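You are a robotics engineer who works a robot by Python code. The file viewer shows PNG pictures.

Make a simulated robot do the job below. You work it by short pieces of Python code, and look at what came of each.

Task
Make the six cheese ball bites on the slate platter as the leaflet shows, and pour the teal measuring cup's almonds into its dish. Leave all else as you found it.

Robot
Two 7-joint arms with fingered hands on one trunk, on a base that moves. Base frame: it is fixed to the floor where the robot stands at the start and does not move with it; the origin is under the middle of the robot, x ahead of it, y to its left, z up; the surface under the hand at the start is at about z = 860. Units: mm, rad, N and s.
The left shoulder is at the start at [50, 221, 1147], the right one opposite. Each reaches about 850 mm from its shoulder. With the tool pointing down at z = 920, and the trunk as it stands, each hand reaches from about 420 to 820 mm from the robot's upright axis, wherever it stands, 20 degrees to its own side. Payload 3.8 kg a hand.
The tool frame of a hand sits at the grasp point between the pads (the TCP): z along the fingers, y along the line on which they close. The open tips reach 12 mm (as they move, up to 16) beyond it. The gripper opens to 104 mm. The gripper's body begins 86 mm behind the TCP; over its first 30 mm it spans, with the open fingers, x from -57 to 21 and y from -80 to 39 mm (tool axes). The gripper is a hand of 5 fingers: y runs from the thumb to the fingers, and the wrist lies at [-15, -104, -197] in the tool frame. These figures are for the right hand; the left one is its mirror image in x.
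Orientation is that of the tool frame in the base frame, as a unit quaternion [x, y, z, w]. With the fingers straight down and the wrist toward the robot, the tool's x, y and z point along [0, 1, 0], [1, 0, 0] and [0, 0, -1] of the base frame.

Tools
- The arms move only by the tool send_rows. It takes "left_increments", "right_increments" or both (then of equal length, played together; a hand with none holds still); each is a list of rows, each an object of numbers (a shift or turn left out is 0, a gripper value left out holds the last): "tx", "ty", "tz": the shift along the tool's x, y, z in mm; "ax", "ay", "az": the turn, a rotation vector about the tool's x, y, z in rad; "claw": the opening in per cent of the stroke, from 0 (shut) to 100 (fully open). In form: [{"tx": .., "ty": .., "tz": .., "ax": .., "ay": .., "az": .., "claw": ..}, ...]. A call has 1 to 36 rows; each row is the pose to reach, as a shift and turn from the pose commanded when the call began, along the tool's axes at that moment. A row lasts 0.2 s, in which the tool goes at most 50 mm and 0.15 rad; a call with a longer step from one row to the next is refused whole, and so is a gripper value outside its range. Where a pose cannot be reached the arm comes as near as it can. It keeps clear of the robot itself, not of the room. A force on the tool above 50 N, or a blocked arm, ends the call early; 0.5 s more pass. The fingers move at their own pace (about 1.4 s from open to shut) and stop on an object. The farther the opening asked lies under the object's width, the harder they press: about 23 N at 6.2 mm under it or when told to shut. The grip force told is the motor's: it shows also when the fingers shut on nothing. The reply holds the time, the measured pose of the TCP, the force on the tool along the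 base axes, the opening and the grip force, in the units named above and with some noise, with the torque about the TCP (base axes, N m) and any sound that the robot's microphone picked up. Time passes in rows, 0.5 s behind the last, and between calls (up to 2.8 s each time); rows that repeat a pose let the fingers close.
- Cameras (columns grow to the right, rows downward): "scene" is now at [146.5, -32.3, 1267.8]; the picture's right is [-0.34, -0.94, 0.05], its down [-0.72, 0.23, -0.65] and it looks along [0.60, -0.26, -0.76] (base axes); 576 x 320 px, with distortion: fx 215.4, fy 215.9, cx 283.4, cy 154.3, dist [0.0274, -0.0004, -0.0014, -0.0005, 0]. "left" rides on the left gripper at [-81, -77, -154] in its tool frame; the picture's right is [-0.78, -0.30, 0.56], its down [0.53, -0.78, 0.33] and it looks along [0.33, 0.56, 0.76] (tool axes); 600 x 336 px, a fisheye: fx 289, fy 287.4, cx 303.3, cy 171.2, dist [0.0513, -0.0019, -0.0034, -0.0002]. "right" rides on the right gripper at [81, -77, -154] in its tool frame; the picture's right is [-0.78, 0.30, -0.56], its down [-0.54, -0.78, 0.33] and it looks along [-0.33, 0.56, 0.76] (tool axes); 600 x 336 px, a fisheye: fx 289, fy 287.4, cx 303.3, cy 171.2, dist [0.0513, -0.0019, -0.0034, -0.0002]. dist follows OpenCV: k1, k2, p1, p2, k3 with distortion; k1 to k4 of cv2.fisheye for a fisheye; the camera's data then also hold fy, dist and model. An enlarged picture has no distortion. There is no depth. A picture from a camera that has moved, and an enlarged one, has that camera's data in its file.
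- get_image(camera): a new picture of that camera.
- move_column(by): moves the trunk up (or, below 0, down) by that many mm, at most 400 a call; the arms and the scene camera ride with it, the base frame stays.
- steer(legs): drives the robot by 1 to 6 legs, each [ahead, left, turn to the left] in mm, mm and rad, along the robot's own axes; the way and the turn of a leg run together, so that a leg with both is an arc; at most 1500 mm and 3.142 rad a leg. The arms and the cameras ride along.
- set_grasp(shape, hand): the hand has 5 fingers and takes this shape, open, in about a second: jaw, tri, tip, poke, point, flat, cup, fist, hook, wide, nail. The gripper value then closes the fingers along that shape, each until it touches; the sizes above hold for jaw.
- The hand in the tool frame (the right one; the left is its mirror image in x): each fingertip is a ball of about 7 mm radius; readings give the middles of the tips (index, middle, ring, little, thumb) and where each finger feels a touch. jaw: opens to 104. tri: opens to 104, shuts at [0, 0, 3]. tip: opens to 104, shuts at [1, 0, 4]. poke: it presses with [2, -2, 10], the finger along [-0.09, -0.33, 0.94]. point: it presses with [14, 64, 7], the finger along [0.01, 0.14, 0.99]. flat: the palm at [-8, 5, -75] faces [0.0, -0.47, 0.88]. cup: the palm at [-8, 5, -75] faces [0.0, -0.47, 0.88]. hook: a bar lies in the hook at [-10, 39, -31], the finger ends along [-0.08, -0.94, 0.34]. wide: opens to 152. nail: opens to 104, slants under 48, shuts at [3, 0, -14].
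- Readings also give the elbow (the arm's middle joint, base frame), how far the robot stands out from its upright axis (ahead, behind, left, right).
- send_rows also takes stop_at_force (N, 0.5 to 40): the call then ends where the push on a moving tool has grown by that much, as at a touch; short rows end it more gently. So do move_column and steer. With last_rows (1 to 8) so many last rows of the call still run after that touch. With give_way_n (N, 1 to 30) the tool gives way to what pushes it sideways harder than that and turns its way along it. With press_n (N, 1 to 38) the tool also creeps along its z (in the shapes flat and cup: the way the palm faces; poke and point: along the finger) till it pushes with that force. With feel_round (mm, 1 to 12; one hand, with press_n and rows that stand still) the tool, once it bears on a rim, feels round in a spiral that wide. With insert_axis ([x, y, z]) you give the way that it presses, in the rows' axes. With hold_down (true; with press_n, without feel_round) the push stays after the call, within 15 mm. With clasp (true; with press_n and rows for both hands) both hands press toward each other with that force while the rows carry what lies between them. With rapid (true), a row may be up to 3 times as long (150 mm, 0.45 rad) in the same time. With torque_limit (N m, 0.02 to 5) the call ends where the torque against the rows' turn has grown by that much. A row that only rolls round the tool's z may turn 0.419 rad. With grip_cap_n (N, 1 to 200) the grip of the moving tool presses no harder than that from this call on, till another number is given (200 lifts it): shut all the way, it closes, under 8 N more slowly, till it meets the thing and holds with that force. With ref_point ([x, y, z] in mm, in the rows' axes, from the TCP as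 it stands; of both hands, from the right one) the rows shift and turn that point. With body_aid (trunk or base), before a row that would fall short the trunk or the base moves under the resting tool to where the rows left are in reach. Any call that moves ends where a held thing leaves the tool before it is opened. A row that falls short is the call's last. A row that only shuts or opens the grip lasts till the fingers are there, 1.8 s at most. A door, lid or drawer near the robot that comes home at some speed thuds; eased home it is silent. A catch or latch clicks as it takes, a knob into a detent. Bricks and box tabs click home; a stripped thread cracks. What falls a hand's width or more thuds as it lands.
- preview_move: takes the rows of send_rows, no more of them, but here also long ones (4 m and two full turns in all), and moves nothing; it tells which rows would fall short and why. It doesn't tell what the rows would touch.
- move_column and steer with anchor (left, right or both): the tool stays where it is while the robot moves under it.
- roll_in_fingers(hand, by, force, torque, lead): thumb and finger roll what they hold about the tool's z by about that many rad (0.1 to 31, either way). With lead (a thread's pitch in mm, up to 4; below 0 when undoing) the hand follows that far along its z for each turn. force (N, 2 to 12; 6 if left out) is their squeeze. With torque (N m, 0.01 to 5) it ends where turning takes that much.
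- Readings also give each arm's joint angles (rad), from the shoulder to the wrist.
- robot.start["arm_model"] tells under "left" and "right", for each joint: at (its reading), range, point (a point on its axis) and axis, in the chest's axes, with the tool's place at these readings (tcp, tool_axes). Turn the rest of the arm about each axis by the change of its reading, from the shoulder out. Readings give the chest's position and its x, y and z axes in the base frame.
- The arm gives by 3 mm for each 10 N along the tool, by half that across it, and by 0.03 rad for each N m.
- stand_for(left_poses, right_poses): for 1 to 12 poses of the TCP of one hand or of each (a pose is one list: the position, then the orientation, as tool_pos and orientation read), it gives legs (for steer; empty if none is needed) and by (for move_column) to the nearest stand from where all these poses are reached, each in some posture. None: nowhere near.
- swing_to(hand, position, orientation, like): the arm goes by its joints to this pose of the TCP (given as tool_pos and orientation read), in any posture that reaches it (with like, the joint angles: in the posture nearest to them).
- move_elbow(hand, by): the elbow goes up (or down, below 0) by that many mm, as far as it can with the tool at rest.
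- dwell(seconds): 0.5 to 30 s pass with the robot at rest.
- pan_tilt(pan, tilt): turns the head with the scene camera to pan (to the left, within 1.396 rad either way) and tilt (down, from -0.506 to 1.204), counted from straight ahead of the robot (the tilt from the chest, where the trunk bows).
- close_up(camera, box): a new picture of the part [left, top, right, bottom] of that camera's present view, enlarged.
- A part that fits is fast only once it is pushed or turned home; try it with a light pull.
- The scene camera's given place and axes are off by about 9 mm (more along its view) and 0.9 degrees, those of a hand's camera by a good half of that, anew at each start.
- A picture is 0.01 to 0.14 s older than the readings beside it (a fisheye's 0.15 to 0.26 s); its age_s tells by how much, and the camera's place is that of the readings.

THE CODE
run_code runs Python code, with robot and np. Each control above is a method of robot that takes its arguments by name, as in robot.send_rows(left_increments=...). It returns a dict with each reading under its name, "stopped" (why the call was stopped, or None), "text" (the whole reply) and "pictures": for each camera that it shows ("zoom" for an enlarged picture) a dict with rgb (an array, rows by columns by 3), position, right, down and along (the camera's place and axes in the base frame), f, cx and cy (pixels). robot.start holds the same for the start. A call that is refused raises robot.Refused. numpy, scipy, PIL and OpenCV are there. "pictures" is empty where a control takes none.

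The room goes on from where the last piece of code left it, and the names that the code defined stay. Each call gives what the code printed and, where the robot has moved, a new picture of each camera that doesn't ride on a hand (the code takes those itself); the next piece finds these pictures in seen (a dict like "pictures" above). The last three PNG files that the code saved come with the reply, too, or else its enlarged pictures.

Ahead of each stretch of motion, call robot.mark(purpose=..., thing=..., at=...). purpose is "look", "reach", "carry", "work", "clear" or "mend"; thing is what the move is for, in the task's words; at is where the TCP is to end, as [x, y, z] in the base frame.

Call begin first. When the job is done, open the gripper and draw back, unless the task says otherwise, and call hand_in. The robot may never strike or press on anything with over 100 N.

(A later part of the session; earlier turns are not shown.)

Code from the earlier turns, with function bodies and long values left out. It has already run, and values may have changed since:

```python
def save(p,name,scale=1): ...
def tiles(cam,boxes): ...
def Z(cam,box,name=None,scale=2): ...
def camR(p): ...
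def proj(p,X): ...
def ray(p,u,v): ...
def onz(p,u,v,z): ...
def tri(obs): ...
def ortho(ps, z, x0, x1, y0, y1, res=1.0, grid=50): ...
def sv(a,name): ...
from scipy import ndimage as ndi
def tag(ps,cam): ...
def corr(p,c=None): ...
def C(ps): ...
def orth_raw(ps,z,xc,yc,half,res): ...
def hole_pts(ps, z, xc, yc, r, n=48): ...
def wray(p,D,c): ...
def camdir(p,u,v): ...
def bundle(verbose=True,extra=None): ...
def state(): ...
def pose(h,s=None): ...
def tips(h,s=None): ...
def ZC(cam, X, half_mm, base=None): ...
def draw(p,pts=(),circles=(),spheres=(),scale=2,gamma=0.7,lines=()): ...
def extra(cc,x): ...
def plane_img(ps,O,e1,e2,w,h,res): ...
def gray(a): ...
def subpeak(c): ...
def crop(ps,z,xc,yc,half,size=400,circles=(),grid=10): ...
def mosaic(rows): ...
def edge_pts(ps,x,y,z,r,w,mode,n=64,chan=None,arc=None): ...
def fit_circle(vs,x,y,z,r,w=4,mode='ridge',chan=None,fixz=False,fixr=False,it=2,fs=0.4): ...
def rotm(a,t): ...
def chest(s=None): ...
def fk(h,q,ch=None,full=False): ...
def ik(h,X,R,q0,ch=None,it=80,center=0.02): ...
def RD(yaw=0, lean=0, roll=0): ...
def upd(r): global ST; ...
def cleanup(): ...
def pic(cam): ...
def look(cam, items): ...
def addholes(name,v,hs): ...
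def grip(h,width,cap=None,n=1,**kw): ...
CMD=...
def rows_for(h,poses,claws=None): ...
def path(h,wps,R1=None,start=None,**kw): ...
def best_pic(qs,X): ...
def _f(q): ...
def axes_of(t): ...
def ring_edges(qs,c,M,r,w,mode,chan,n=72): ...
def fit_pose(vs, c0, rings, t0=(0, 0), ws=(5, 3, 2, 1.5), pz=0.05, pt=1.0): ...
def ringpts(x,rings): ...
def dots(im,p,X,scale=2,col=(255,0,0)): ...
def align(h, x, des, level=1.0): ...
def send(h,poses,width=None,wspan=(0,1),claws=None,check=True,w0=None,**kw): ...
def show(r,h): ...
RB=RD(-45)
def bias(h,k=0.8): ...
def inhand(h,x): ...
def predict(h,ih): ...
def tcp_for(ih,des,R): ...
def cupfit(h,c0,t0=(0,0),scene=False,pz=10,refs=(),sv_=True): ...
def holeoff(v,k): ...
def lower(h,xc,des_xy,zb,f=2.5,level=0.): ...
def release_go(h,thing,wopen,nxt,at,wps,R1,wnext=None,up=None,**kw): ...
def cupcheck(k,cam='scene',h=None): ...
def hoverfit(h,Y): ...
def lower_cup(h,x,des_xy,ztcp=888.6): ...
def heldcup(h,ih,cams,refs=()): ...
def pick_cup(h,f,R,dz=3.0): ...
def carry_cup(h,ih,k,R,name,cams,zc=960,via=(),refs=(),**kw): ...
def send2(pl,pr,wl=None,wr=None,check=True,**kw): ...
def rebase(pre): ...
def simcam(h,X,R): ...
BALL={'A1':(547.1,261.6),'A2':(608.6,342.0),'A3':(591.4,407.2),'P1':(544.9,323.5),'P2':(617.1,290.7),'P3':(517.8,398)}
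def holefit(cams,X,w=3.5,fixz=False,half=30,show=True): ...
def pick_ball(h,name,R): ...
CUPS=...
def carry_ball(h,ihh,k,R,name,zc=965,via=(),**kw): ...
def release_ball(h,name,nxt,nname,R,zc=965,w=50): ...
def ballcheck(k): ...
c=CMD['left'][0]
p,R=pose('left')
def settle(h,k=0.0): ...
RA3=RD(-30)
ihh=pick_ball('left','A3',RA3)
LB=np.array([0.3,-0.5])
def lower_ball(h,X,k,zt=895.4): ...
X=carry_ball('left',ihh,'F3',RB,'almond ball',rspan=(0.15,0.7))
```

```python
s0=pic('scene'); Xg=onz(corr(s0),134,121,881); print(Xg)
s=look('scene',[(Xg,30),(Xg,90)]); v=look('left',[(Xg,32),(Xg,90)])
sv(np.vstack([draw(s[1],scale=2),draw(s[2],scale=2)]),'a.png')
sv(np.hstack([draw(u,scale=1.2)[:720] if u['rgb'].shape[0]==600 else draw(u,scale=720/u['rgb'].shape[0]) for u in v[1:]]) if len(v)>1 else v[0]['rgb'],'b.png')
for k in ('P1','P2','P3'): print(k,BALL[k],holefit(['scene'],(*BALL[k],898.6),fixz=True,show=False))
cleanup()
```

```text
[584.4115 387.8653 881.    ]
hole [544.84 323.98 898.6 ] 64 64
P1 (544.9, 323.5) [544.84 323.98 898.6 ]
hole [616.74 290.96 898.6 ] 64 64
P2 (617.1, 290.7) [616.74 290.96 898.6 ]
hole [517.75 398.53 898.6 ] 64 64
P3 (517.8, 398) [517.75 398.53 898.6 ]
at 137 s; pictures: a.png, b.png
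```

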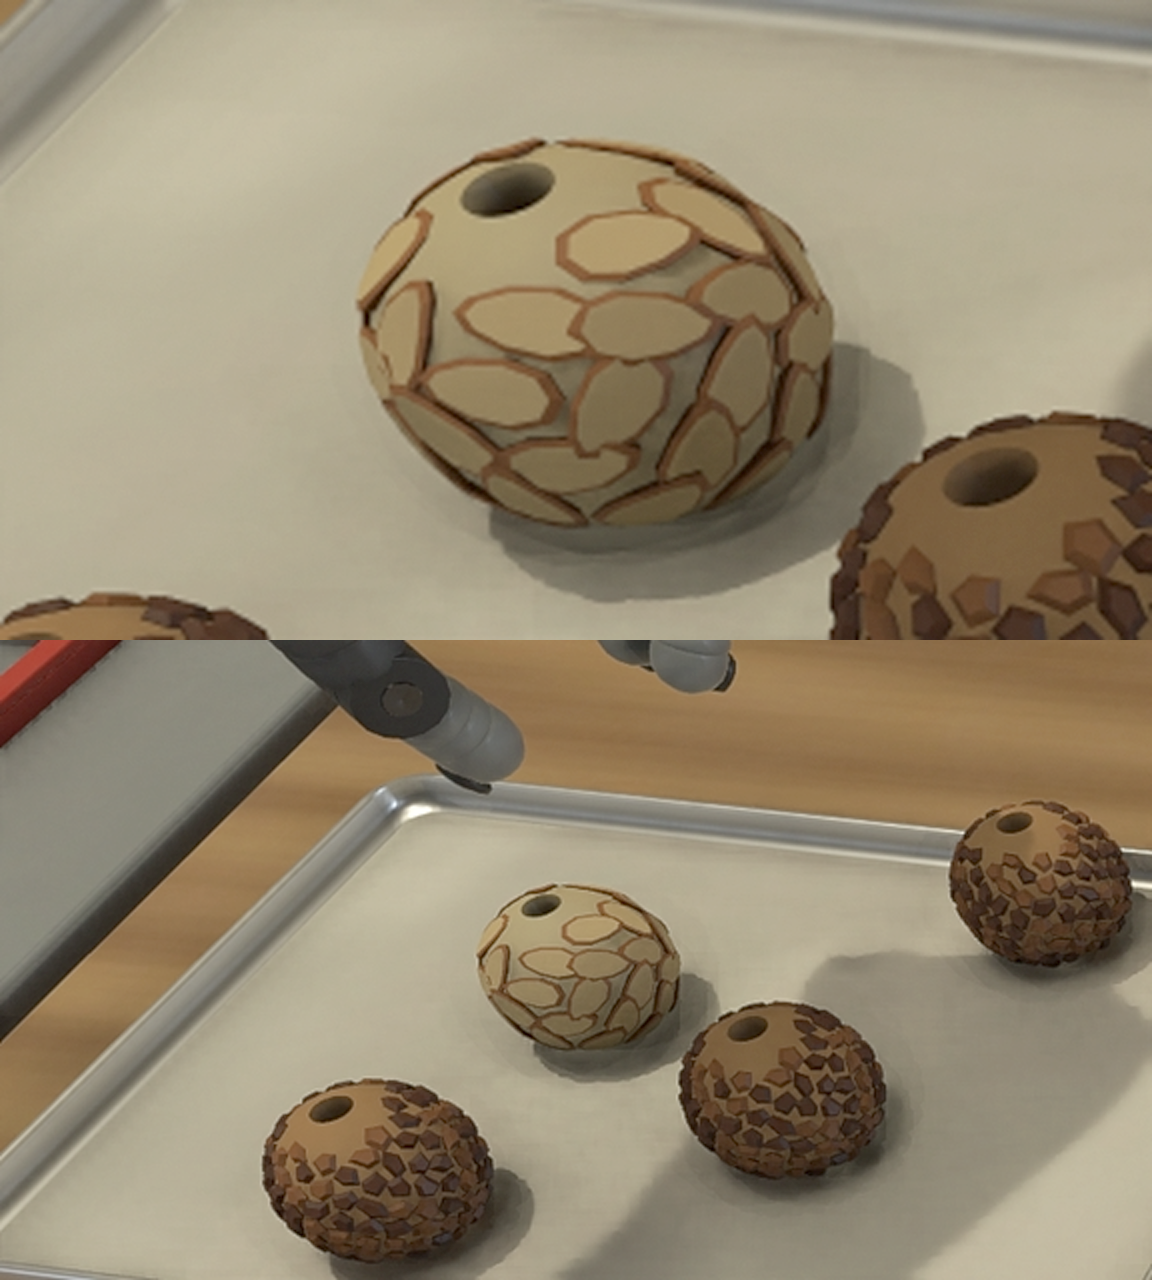

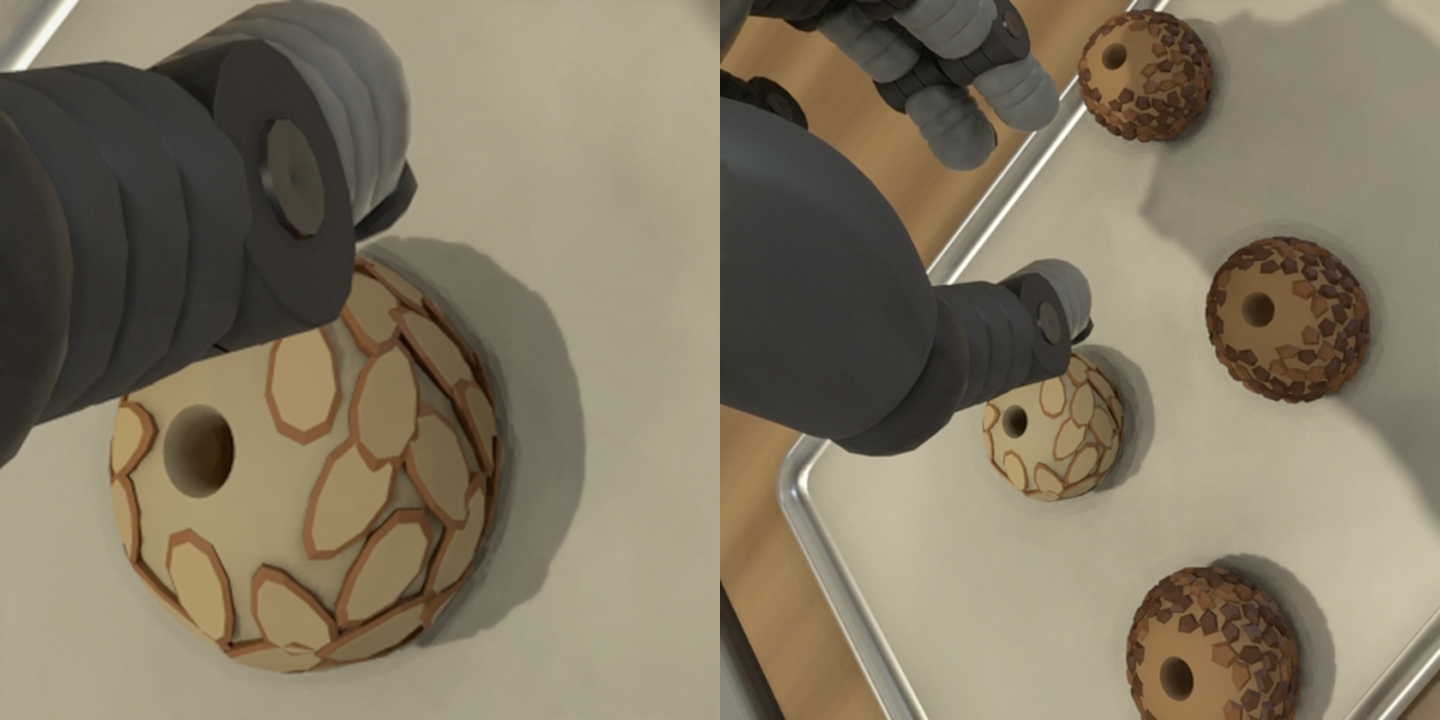

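```python
Xh=holefit(['scene','left'],(585,389,898.6),w=5); BALL['A3']=tuple(Xh[:2])
def pick_ball(h,name,R,zg=886.3):
    X=holefit([h],(*BALL[name],898.6),fixz=True,show=False)
    g=np.array([X[0],X[1],zg])-R.apply([0,0.3,0])
    r=send(h,path(h,[g+(CMD[h][0]-pose(h)[0])*0.5],R,v=18),width=54,wspan=(0,0.5)); assert not r['stopped']
    r=grip(h,15,cap=7); assert 26<r[h+'_width']<40
    X=holefit([h],X,fixz=True); p,R_=pose(h); ihh=R_.inv().apply(X-p); print('hole in hand',ihh.round(1)); return ihh
robot.mark(purpose='mend',thing='almond ball',at=[float(Xh[0]),float(Xh[1]),886])
r=send('left',path('left',[(Xh[0],Xh[1],950),(Xh[0],Xh[1],918)],RA3,v=28),width=54,wspan=(0,0.6))
ihh=pick_ball('left','A3',RA3)
```

```text
hole [587.44 387.59 897.31] 53 116
t=138.5 stop=None pos=[588.9 386.6 919.5] rot=[  0.    0.  -30.2] F=[-0.5, 0.8, -0.1] T=[-0.01, -0.01, -0.01] w=51.8 g=0.1 elbow=[175.7, 484.1, 1134.4]
   q [1.581, 1.216, -1.485, 1.41, 1.784, -0.922, -0.426] tips [[-8.4, 34.0, 3.7], [8.4, 34.4, 3.4], [25.0, -7.0, -56.1], [36.0, -8.6, -61.6], [0.6, -34.5, 3.3]] {}
   n 5 err [ 1.5 -1.   1.5]
hole [588.8  388.77 898.6 ] 34 64
t=139.8 stop=None pos=[587.7 389.4 886.3] rot=[  0.    0.  -30.2] F=[0.0, 0.1, -0.3] T=[-0.02, 0.03, 0.0] w=53.5 g=0.0 elbow=[179.7, 486.2, 1127.7]
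   q [1.564, 1.204, -1.552, 1.388, 1.815, -0.843, -0.464] tips [[-8.4, 34.0, 3.7], [8.4, 34.4, 3.4], [25.0, -7.0, -56.1], [36.0, -8.6, -61.6], [0.6, -34.5, 3.3]] {}
   n 4 err [-0.1 -0.   0.8]
t=141.1 stop=None pos=[587.9 389.3 886.6] rot=[  0.    0.  -30.2] F=[0.0, 0.2, 0.3] T=[-0.01, 0.03, -0.01] w=28.4 g=5.4 elbow=[179.7, 486.2, 1127.7]
   q [1.564, 1.204, -1.552, 1.386, 1.815, -0.843, -0.464] tips [[-9.0, 22.2, 4.0], [8.2, 19.7, 4.0], [25.2, -7.6, -60.1], [36.0, -8.0, -65.8], [0.1, -25.5, 2.3]] {'left_mean force': [0.03, -0.04, 0.59], 'left_touch': [[-6.6, 17.4, 5.4], [4.5, 13.9, 5.6], None, None, [-1.4, -20.6, 3.8]]}
hole [585.1  388.42 898.6 ] 17 39
hole in hand [ -2.2  -2.  -12. ]
at 141 s; pictures: scene, a.png
```

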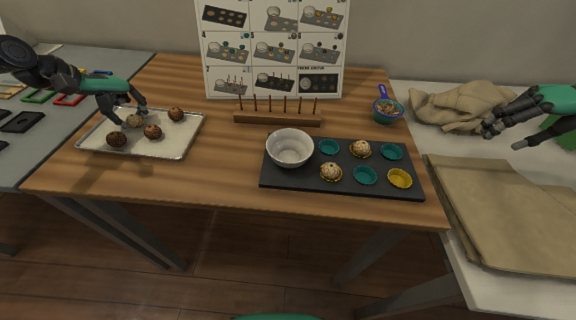

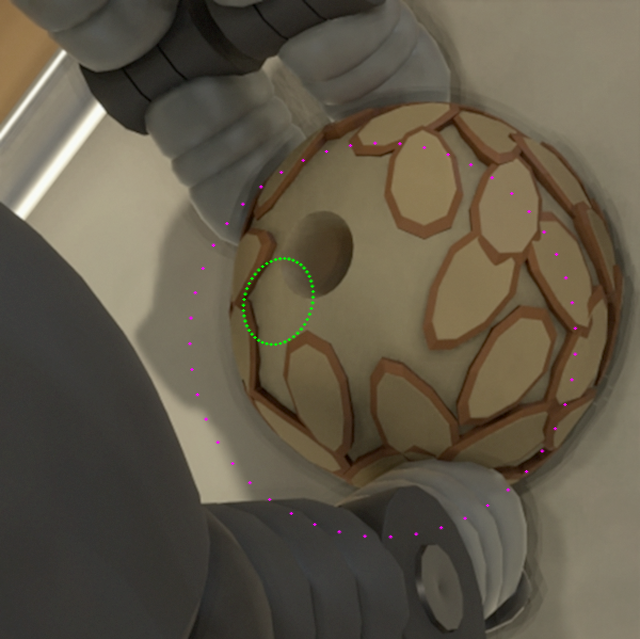

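```python
from scipy.signal import fftconvolve
def hough(v,X,rng=9,r=4.02):
    res=0.15; half=rng+r+2
    im,ok=orth_raw(C(v),X[2],X[0],X[1],half,res); g=np.log(ndi.gaussian_filter(im[...,0].astype(float),1.5)+8)
    gi,gj=np.gradient(g); m=np.hypot(gi,gj); s=1/np.sqrt(m**2+0.008**2); gi*=s; gj*=s
    k=int(r/res)+4; I,J=np.mgrid[-k:k+1,-k:k+1]; D=np.hypot(I,J)+1e-9; Wt=np.exp(-((D-r/res)/1.5)**2); Wt/=Wt.sum()
    sc=fftconvolve(gi,(Wt*I/D)[::-1,::-1],'same')+fftconvolve(gj,(Wt*J/D)[::-1,::-1],'same')
    n=sc.shape[0]; ii,jj=np.mgrid[:n,:n]; c=half/res; sc[np.hypot(ii-c,jj-c)>rng/res]=-1
    i,j=np.unravel_index(np.argmax(sc),sc.shape)
    return np.array([X[0]+half-i*res,X[1]+half-j*res,X[2]]),sc[i,j]
def holefit(cams,X,fixz=True,half=30,show=True,rng=9):
    vs=[v for v in (look(c,[(np.array(X)-[0,0,12],half)]) for c in cams) if len(v)>1]; out=[]
    for v in vs:
        X0,sc=hough(v,X,rng); f,n,m=fit_circle([v],*X0,4.02,w=1.0,mode='edge',chan=[-1,0,0],fixz=True,fixr=True,it=1,fs=0.3)
        print('hole',v[0]['cam'],f[:3],round(sc,2),n,m); out.append(f[:3])
    if show:
        ims=[draw(u[1],circles=[(f,4)],spheres=[(f-[0,0,17.8],19.2)],scale=640/u[1]['rgb'].shape[0])[:639] for u,f in zip(vs,out)]; sv(np.hstack(ims),'a.png')
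    cleanup(); return out[0]
X=holefit(['left','scene'],(586,386,898.6)); p,R=pose('left'); print(R.inv().apply(X-p))
```

```text
hole left [584.12 382.65 898.6 ] 0.94 60 64
hole scene [583.82 383.95 898.6 ] 0.89 57 64
[ -7.6489   0.0721 -12.    ]
at 141 s; pictures: a.png
```

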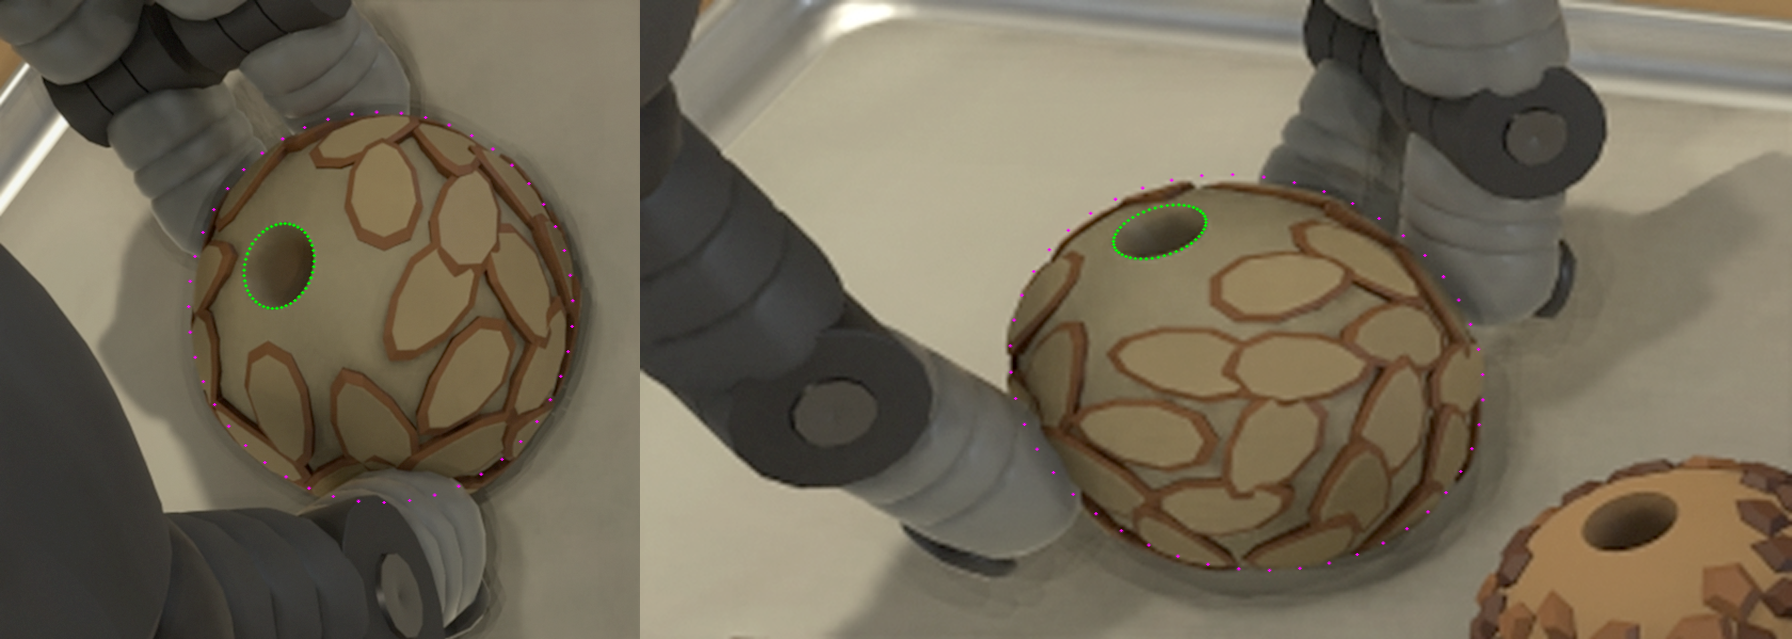

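```python
r=grip('left',48)
X=holefit(['left'],X,show=False); p,R=pose('left'); c=CMD['left'][0]
r=send('left',path('left',[c+[X[0]-p[0],X[1]-p[1],0]],None,v=5,ease=1))
X=holefit(['left'],X,show=False); p,R=pose('left'); print(R.inv().apply(X-p))
r=grip('left',15,cap=7)
X=holefit(['left'],X); p,R=pose('left'); ihh=R.inv().apply(X-p); print(ihh)
```

```text
t=142.6 stop=None pos=[588.  389.3 886.2] rot=[  0.    0.  -30.2] F=[0.3, -0.6, 0.2] T=[0.01, 0.02, -0.01] w=48.1 g=0.0 elbow=[179.7, 486.2, 1127.7]
   q [1.564, 1.204, -1.552, 1.386, 1.815, -0.843, -0.464] tips [[-8.3, 31.0, 4.3], [7.7, 31.3, 3.8], [25.2, -8.1, -56.7], [35.8, -8.4, -61.8], [0.5, -31.4, 3.6]] {'left_mean force': [-0.19, 0.03, 0.49]}
hole left [583.84 382.87 898.6 ] 0.95 61 64
t=143.5 stop=None pos=[584.  383.2 885.7] rot=[  0.1  -0.1 -30.2] F=[-0.7, 0.4, -0.7] T=[0.03, 0.01, 0.01] w=48.1 g=0.0 elbow=[178.6, 485.9, 1129.0]
   q [1.564, 1.216, -1.553, 1.421, 1.798, -0.836, -0.438] tips [[-8.3, 31.0, 4.3], [7.7, 31.3, 3.8], [25.5, -7.4, -57.0], [35.8, -8.4, -61.8], [0.5, -31.4, 3.6]] {}
   n 3 err [0.3 0.2 0.2]
hole left [582.94 384.98 898.6 ] 0.89 53 64
[  1.029   -1.7979 -12.9   ]
t=144.8 stop=None pos=[584.1 383.  885.8] rot=[  0.    0.  -30.2] F=[0.1, -0.2, 0.4] T=[0.01, -0.03, -0.01] w=33.4 g=5.2 elbow=[178.6, 485.9, 1129.0]
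   q [1.564, 1.216, -1.553, 1.421, 1.798, -0.836, -0.438] tips [[-8.8, 21.9, 4.4], [8.4, 22.4, 3.8], [25.2, -7.3, -61.7], [36.8, -7.0, -67.0], [-0.2, -23.8, 1.5]] {'left_mean force': [0.01, 0.23, 0.42], 'left_touch': [[-7.3, 16.6, 5.4], [7.8, 17.9, 4.7], None, None, [1.1, -17.5, 3.7]]}
hole left [585.42 384.65 898.6 ] 0.87 56 64
[  2.0898   0.3125 -12.8   ]
at 145 s; pictures: scene, a.png
```

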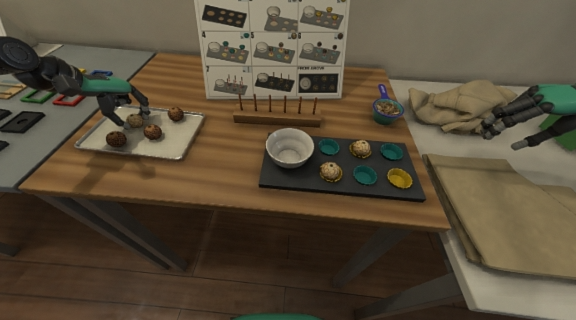

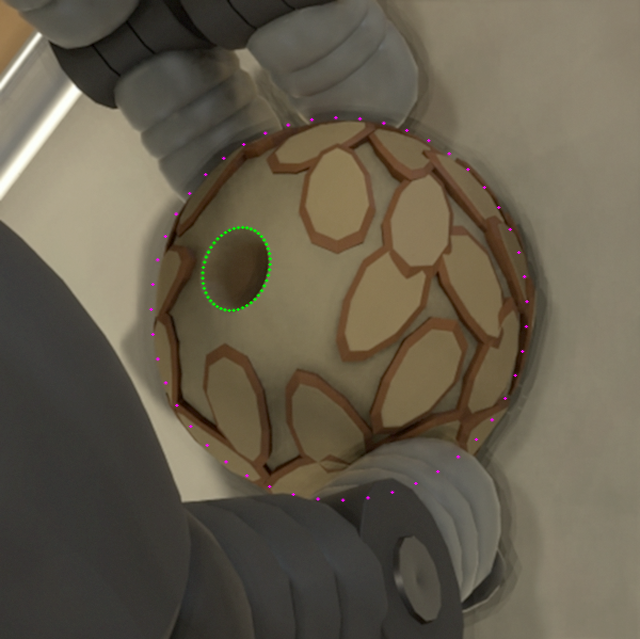

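```python
def carry_ball(h,ihh,k,R,name,zc=962,via=(),**kw):
    t=np.array([*CUPS[k],912.]); c=CMD[h][0]
    robot.mark(purpose='carry',thing=name,at=[float(t[0]),float(t[1]),895])
    kw={**dict(blend=45,v=38,ease=3),**kw}
    r=send(h,path(h,[(c[0],c[1],zc),*via,(t[0],t[1],zc),t],R,**kw)); assert not r['stopped']
    p,R_=pose(h); X=holefit([h,'right'],p+R_.apply(ihh)); print('hole in hand',R_.inv().apply(X-p).round(1),'off',(X[:2]-CUPS[k]).round(1),'tcp off',(p[:2]-CUPS[k]).round(1))
    return X
X=carry_ball('left',ihh,'F3',RB,'almond ball',rspan=(0.15,0.7))
```

```text
t=150.0 stop=None pos=[ 416.5 -255.8  910.8] rot=[ -0.1  -0.2 -45.4] F=[-0.2, -0.3, -0.4] T=[0.03, 0.01, -0.01] w=29.7 g=5.3 elbow=[334.6, 158.5, 1130.4]
   q [1.653, -0.117, -1.63, 1.485, 1.002, -1.091, 0.956] tips [[-8.2, 21.0, 4.0], [7.5, 22.0, 4.3], [24.7, -4.8, -63.5], [36.3, -5.6, -69.1], [-0.2, -22.7, 3.1]] {'left_touch': [[-5.6, 15.1, 5.0], [6.6, 17.5, 6.0], None, None, [2.3, -17.9, 5.5]]}
   n 23 err [-3.   0.3 -1.2]
hole left [ 417.64 -255.64  923.6 ] 0.95 58 64
hole right [ 418.82 -256.36  923.6 ] 0.89 60 64
hole in hand [  0.9   0.7 -12.8] off [-1.9  0.4] tcp off [-3.   0.3]
at 150 s; pictures: scene, a.png
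```

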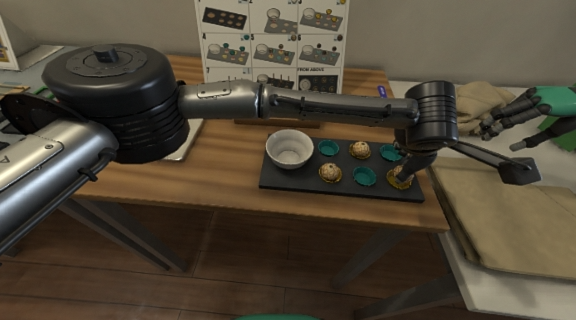

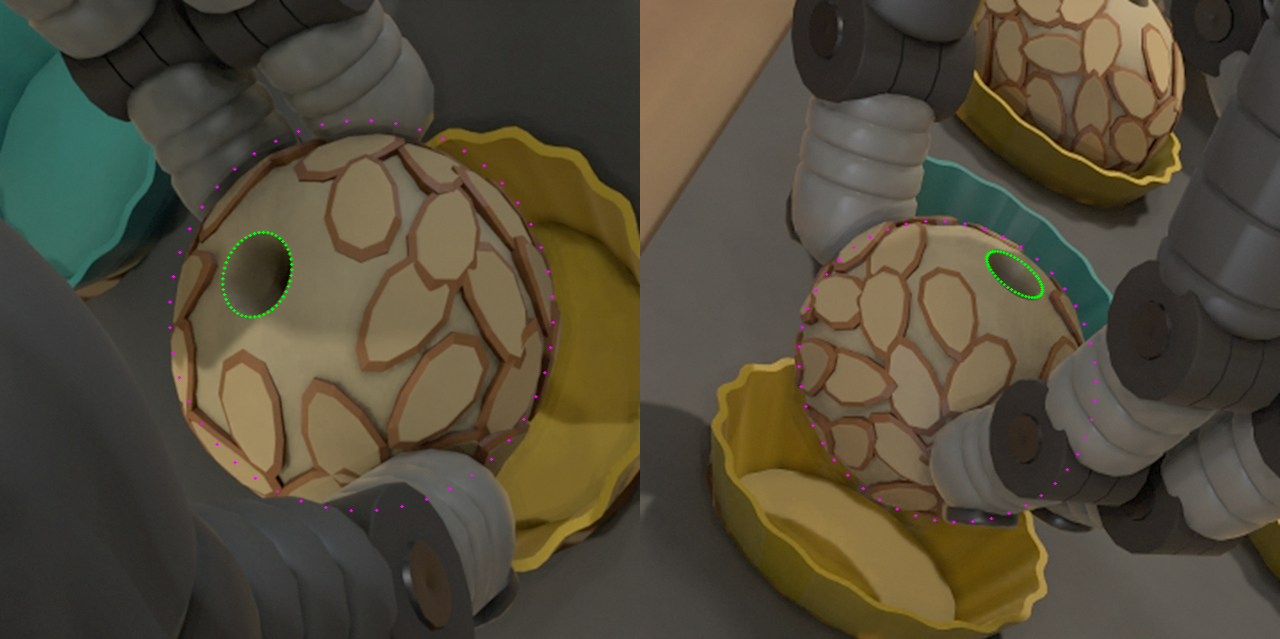

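```python
r=lower_ball('left',X,'F3',zt=895.0)
print(r.get('left_touch'))
release_ball('left','almond ball','P1','pecan ball',RB)
def ballcheck(k):
    v=look('scene',[((*CUPS[k],890),32)]); w=look('right',[((*CUPS[k],890),32)])
    X0,sc=hough(v,(*CUPS[k],905.9)); f=fit_circle([v],*X0,4.02,w=1,mode='edge',chan=[-1,0,0],fixz=True,fixr=True,it=1); print(k,'scene z905.9',f,round(sc,2),(f[0][:2]-CUPS[k]).round(1))
    sv(np.hstack([draw(u[1],circles=[(f[0][:3],4),((*CUPS[k],883.4),24.1)],spheres=[(f[0][:3]-[0,0,17.8],19.2)],scale=640/u[1]['rgb'].shape[0])[:639] for u in (v,w)]),'c.png'); cleanup()
    return f[0][:3]
ballcheck('F3')
ihh=pick_ball('left','P1',RB)
```

```text
t=151.5 stop=None pos=[ 418.5 -255.8  895.4] rot=[ -0.1  -0.2 -45.4] F=[0.1, 0.6, 0.5] T=[-0.01, -0.01, 0.0] w=29.7 g=4.6 elbow=[330.2, 157.9, 1109.2]
   q [1.58, -0.119, -1.607, 1.471, 0.935, -1.107, 0.93] tips [[-8.2, 21.0, 4.0], [7.5, 22.0, 4.3], [24.7, -4.8, -63.5], [36.3, -5.6, -69.1], [-0.2, -22.7, 3.1]] {'left_touch': [[-6.4, 15.9, 4.8], [6.8, 17.3, 5.5], None, None, [1.9, -17.3, 5.2]]}
   n 5 err [-2.4  1.  -0.3]
tcp off [-1.   0.3]
[[-6.4, 15.9, 4.8], [6.8, 17.3, 5.5], None, None, [1.9, -17.3, 5.2]]
t=153.3 stop=None pos=[ 416.4 -256.4  896. ] rot=[ -0.1  -0.2 -45.4] F=[1.3, 0.0, 0.3] T=[0.0, -0.01, 0.02] w=49.2 g=0.0 elbow=[331.7, 157.1, 1110.1]
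   q [1.58, -0.12, -1.607, 1.47, 0.937, -1.107, 0.93] tips [[-7.4, 31.7, 3.9], [8.0, 31.8, 4.0], [25.7, -6.0, -56.8], [36.6, -9.1, -62.5], [-0.3, -32.6, 2.7]] {'left_mean force': [-0.1, 0.19, 0.09]}
t=157.3 stop=None pos=[544.3 323.2 916.4] rot=[ -0.1   0.1 -45.2] F=[0.0, -0.3, 1.1] T=[0.02, -0.02, 0.01] w=53.2 g=0.1 elbow=[164.0, 489.4, 1125.2]
   q [1.463, 1.258, -1.36, 1.609, 1.815, -0.977, -0.552] tips [[-7.7, 32.9, 3.6], [7.7, 33.8, 3.9], [25.8, -7.9, -55.9], [35.0, -9.2, -62.0], [0.1, -35.1, 3.1]] {}
   n 17 err [-0.6 -0.3 -1.6]
F3 scene z905.9 (array([ 418.27, -253.86,  905.9 ,    4.02]), 64, 64) 0.99 [-1.3  2.2]
hole left [545.96 323.37 898.6 ] 0.99 64 64
t=158.5 stop=None pos=[545.3 323.5 887.2] rot=[ -0.1   0.1 -45.2] F=[-0.4, -0.4, 0.4] T=[-0.01, -0.04, 0.0] w=53.2 g=0.0 elbow=[162.7, 484.8, 1112.3]
   q [1.407, 1.244, -1.372, 1.59, 1.812, -0.918, -0.583] tips [[-7.7, 32.9, 3.6], [7.7, 33.8, 3.9], [25.8, -7.9, -55.9], [35.0, -9.2, -62.0], [0.1, -35.1, 3.1]] {}
   n 4 err [-0.7 -0.2  0.1]
t=159.9 stop=None pos=[545.4 323.6 887.7] rot=[  0.1   0.1 -45.2] F=[0.2, -0.3, 0.5] T=[0.0, 0.0, -0.02] w=28.8 g=7.0 elbow=[162.7, 484.8, 1112.3]
   q [1.407, 1.244, -1.372, 1.59, 1.812, -0.918, -0.583] tips [[-9.0, 20.7, 3.9], [8.6, 20.9, 3.5], [25.1, -6.2, -60.8], [35.4, -7.1, -65.6], [0.2, -24.1, 3.4]] {'left_mean force': [0.01, -0.15, 0.64], 'left_touch': [[-6.6, 17.3, 5.1], [6.5, 16.9, 5.0], None, None, [-0.8, -18.8, 4.4]]}
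hole left [545.13 322.42 898.6 ] 0.94 57 64
hole in hand [ -1.    0.6 -10.9]
at 160 s; pictures: scene, c.png, a.png
```

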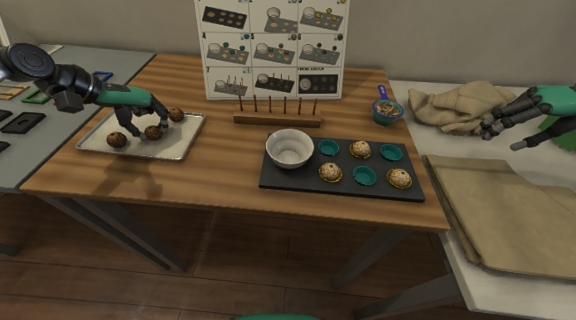

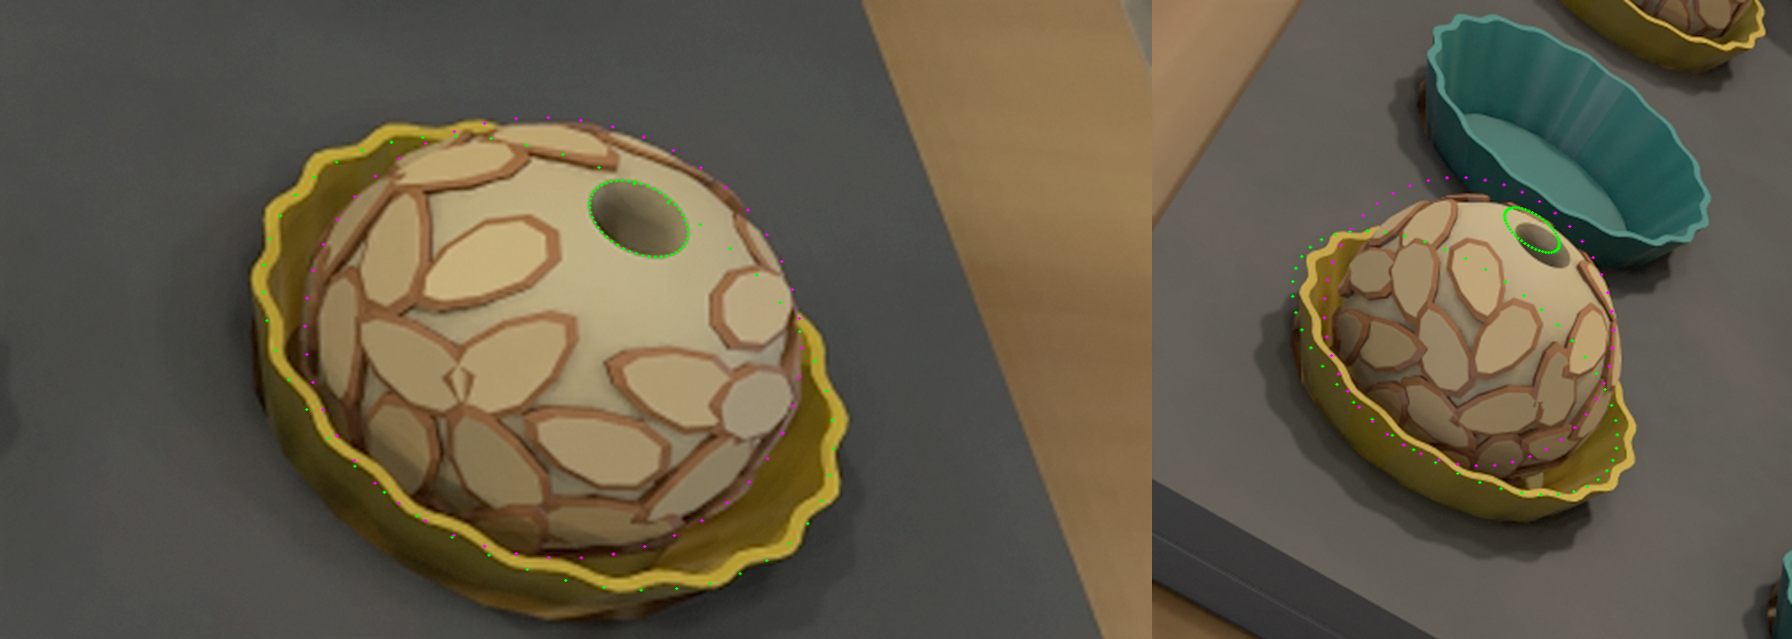

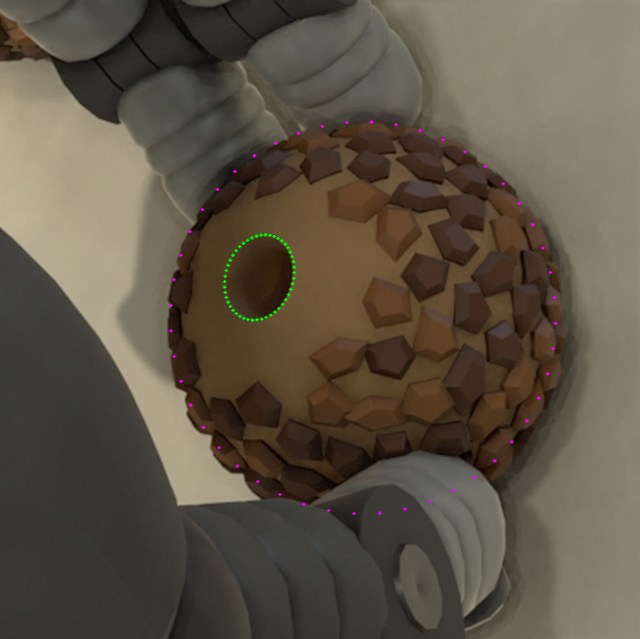

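```python
LB=np.array([0.4,-1.0])
RB1=RD(-30)
X=carry_ball('left',ihh,'B1',RB1,'pecan ball',rspan=(0.15,0.7))
r=lower_ball('left',X,'B1',zt=895.2)
p,R=pose('left'); X=holefit(['left','right'],p+R.apply(ihh)); print(X[:2]-CUPS['B1'])
```

```text
t=163.9 stop=None pos=[ 504.9 -113.5  913.5] rot=[  0.2   0.2 -30.4] F=[-1.0, -0.5, -1.2] T=[-0.02, -0.04, 0.01] w=28.7 g=6.6 elbow=[338.8, 270.7, 1115.0]
   q [1.606, 0.264, -1.555, 1.663, 0.946, -1.169, 0.974] tips [[-9.0, 20.7, 3.9], [8.6, 20.9, 3.5], [25.0, -5.3, -65.8], [37.3, -4.9, -71.0], [0.2, -24.1, 3.4]] {'left_touch': [[-6.9, 15.9, 6.1], [6.0, 17.0, 5.1], None, None, [-0.8, -18.2, 5.1]]}
   n 18 err [-3.3  0.3  1.5]
hole left [ 504.33 -115.15  924.4 ] 0.98 62 64
hole right [ 507.11 -110.49  924.4 ] 0.96 58 64
hole in hand [ -1.7   0.3 -10.9] off [-3.8 -1.3] tcp off [-3.3  0.3]
t=165.7 stop=stopped in row 5 (left hand): the force on the tool changed by as much as was asked; the commanded pose now lies on the row's line, as far along as the tool got pos=[ 510.1 -114.9  896.6] rot=[  0.2   0.  -30.4] F=[0.6, -0.7, 1.4] T=[-0.04, 0.01, 0.02] w=28.7 g=6.6 elbow=[338.0, 266.1, 1104.1]
   q [1.576, 0.258, -1.571, 1.641, 0.916, -1.141, 0.972] tips [[-9.0, 20.7, 3.9], [8.6, 20.9, 3.5], [25.0, -5.3, -65.8], [37.3, -4.9, -71.0], [0.2, -24.1, 3.4]] {'left_touch': [[-7.3, 17.2, 5.5], [7.8, 16.9, 6.6], None, None, [0.1, -19.1, 4.8]]}
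   n 5 err [-0.6 -0.7  2.2]
tcp off [ 1.9 -1.1]
hole left [ 509.17 -114.74  907.5 ] 0.96 59 64
hole right [ 509.32 -115.99  907.5 ] 0.94 61 64
[ 0.9931 -0.9026]
at 166 s; pictures: scene, a.png
```

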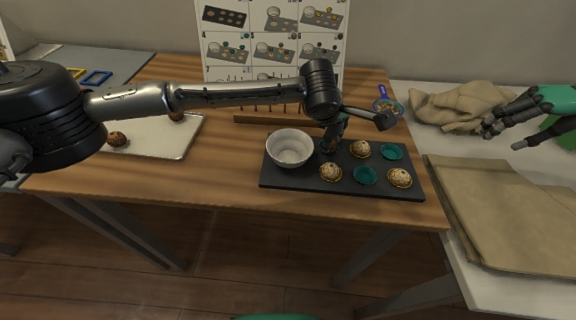

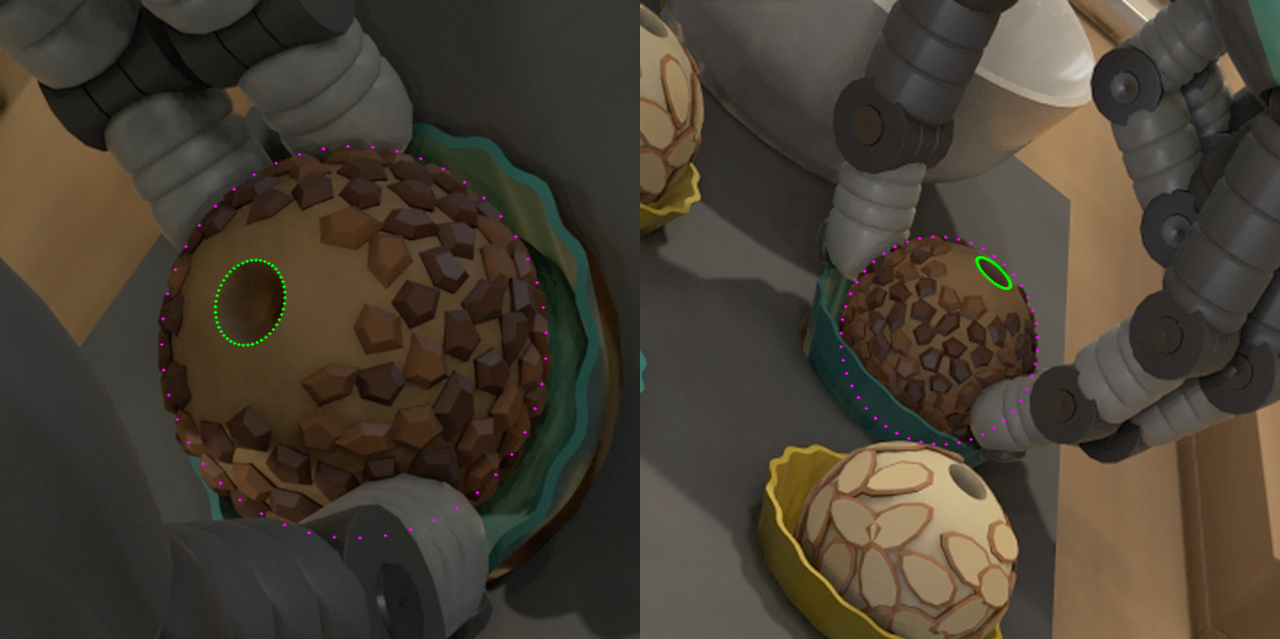

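```python
BALL['P3']=(517.8,398.3); BALL['P2']=(617,290.8)
release_ball('left','pecan ball','P3','pecan ball',RB)
ballcheck('B1'); im=cupcheck('B1')
ihh=pick_ball('left','P3',RB,zg=885.8)
```

```text
t=167.5 stop=None pos=[ 508.1 -115.3  896.5] rot=[  0.2   0.  -30.4] F=[0.1, 0.4, 0.0] T=[-0.02, 0.01, 0.0] w=49.8 g=0.1 elbow=[338.0, 266.1, 1104.1]
   q [1.576, 0.258, -1.571, 1.642, 0.915, -1.143, 0.974] tips [[-9.6, 31.7, 4.7], [9.0, 33.0, 4.5], [24.8, -6.6, -56.7], [37.0, -7.9, -62.0], [-0.3, -33.0, 2.9]] {'left_mean force': [0.02, -0.06, 0.69]}
t=170.9 stop=None pos=[518.5 398.3 916.9] rot=[ -0.2   0.3 -45.1] F=[-0.1, 0.1, 0.8] T=[-0.01, 0.0, 0.0] w=53.5 g=0.1 elbow=[127.1, 504.1, 1126.7]
   q [1.398, 1.389, -1.295, 1.553, 1.944, -1.037, -0.759] tips [[-8.6, 34.0, 4.5], [9.3, 34.0, 3.9], [26.0, -7.5, -56.4], [35.7, -7.9, -62.0], [1.0, -36.1, 2.9]] {}
   n 15 err [ 0.7  0.  -1.1]
B1 scene z905.9 (array([ 506.36, -113.29,  905.9 ,    4.02]), 64, 64) 0.99 [-1.8  0.5]
check B1 [1.2 0.3 0.1] [-0.2  0.5] [(56, 65), (16, 45)]
hole left [515.56 398.81 898.6 ] 0.99 64 64
t=171.9 stop=None pos=[514.8 398.9 885.7] rot=[ -0.2   0.3 -45.1] F=[0.4, 0.3, -0.5] T=[0.0, -0.01, -0.02] w=53.5 g=0.1 elbow=[123.4, 501.5, 1122.8]
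   q [1.337, 1.388, -1.312, 1.548, 1.955, -0.967, -0.799] tips [[-8.6, 34.0, 4.5], [9.3, 34.0, 3.9], [26.0, -7.5, -56.4], [35.7, -7.9, -62.0], [1.0, -36.1, 2.9]] {}
   n 4 err [-0.2 -0.1 -0.6]
t=173.3 stop=None pos=[514.8 399.4 886.9] rot=[ -0.2   0.3 -45.1] F=[0.0, 0.3, -0.4] T=[0.02, 0.02, 0.0] w=29.5 g=7.6 elbow=[123.4, 501.5, 1122.8]
   q [1.337, 1.389, -1.312, 1.55, 1.955, -0.965, -0.799] tips [[-9.0, 21.2, 3.4], [8.4, 23.2, 3.4], [24.4, -6.9, -60.8], [36.0, -7.8, -65.7], [0.8, -24.8, 2.3]] {'left_mean force': [0.13, 0.0, 0.6], 'left_touch': [[-6.9, 15.8, 4.7], [7.7, 17.3, 5.2], None, None, [-1.4, -18.9, 3.2]]}
hole left [515.54 400.73 898.6 ] 0.91 56 64
hole in hand [  1.4  -0.5 -11.7]
at 173 s; pictures: scene, c.png, a.png
```

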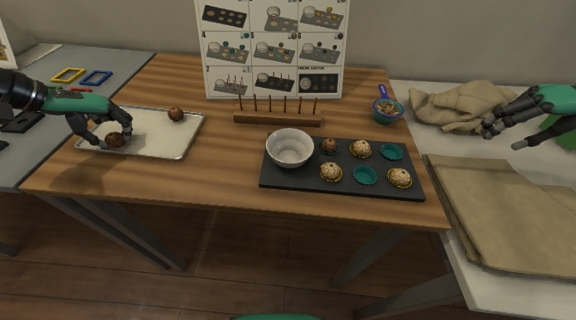

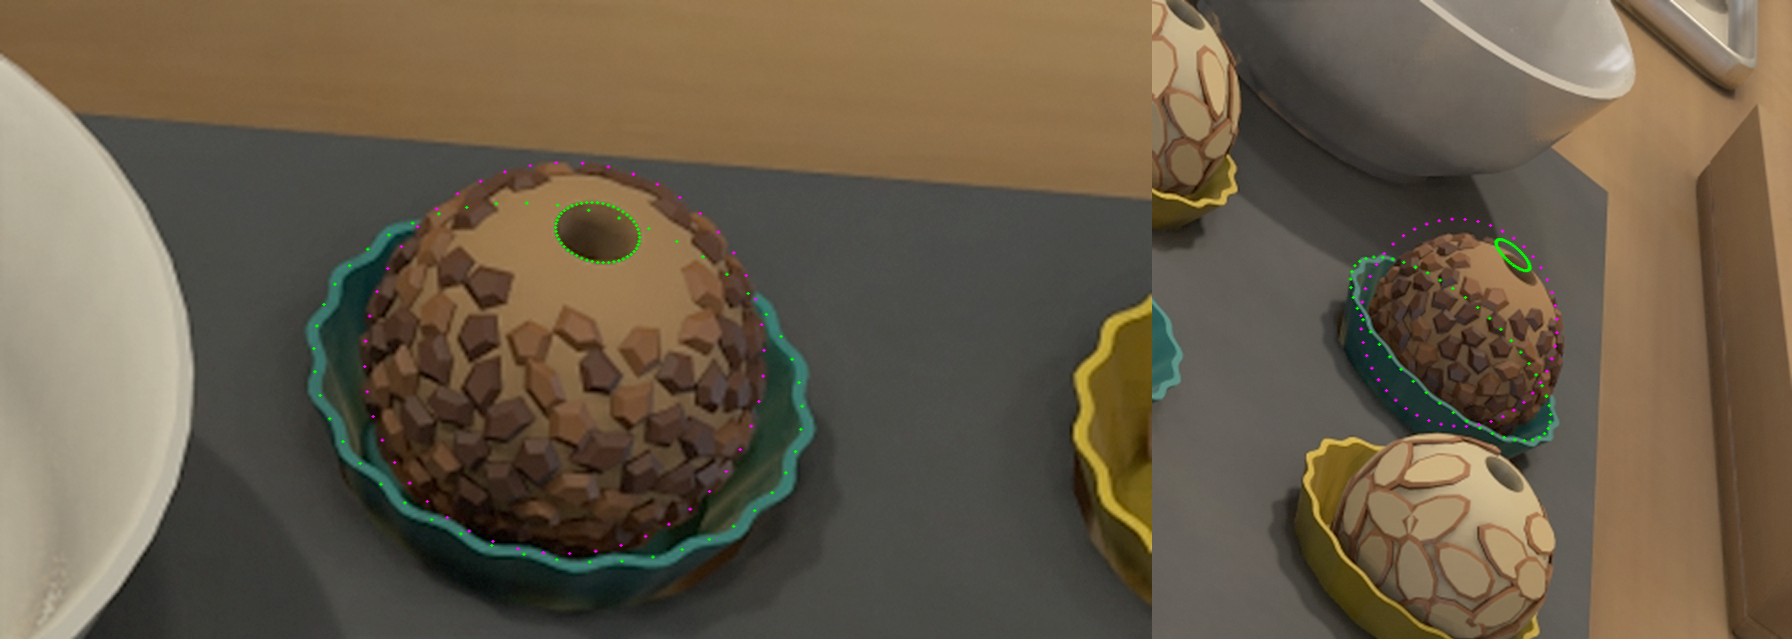

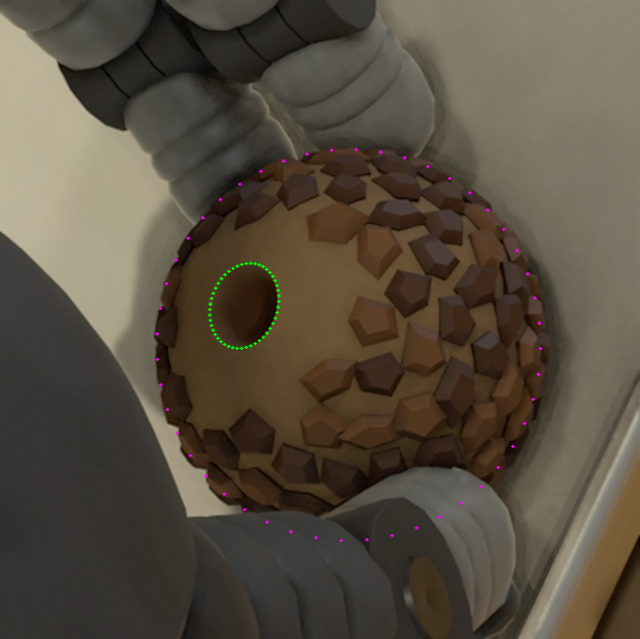

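```python
X=carry_ball('left',ihh,'F2',RB,'pecan ball',rspan=(0.15,0.7))
r=lower_ball('left',X,'F2',zt=895.2)
p,R=pose('left'); X=holefit(['left','right'],p+R.apply(ihh)); print(X[:2]-CUPS['F2'])
```

```text
t=178.1 stop=None pos=[ 423.5 -182.3  911.7] rot=[  0.1   0.1 -45.1] F=[-0.1, -0.6, -0.5] T=[0.02, 0.02, 0.01] w=29.1 g=6.8 elbow=[341.9, 232.2, 1108.0]
   q [1.592, 0.134, -1.562, 1.737, 0.955, -1.155, 0.916] tips [[-8.1, 22.1, 4.0], [8.4, 21.9, 4.3], [25.0, -5.2, -65.7], [37.6, -4.6, -70.5], [0.8, -24.8, 2.3]] {'left_touch': [[-5.0, 15.6, 4.8], [8.3, 17.8, 4.2], None, None, [-0.3, -18.3, 3.7]]}
   n 22 err [-3.   0.6 -0.3]
hole left [ 425.34 -179.62  923.41] 0.98 64 64
hole right [ 426.16 -173.81  923.41] 0.98 59 64
hole in hand [  3.2  -0.6 -11.7] off [-1.2  3.3] tcp off [-3.   0.6]
t=179.4 stop=None pos=[ 425.3 -184.6  896.5] rot=[  0.1   0.1 -45.1] F=[-1.0, -0.2, 2.5] T=[-0.03, -0.03, -0.02] w=28.6 g=7.2 elbow=[337.5, 228.0, 1100.4]
   q [1.566, 0.122, -1.583, 1.712, 0.923, -1.131, 0.916] tips [[-8.6, 20.4, 4.2], [9.0, 22.3, 4.2], [25.0, -5.2, -65.7], [37.6, -4.6, -70.5], [0.8, -24.8, 2.3]] {'left_touch': [[-6.5, 16.2, 5.2], [9.0, 18.2, 7.0], None, None, [0.3, -18.6, 4.2]]}
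   n 5 err [-2.3  1.   1.1]
tcp off [-1.2 -1.7]
hole left [ 427.61 -182.97  908.21] 0.97 64 64
hole right [ 428.03 -180.44  908.21] 0.96 64 64
[ 1.0993 -0.0283]
at 179 s; pictures: scene, a.png
```

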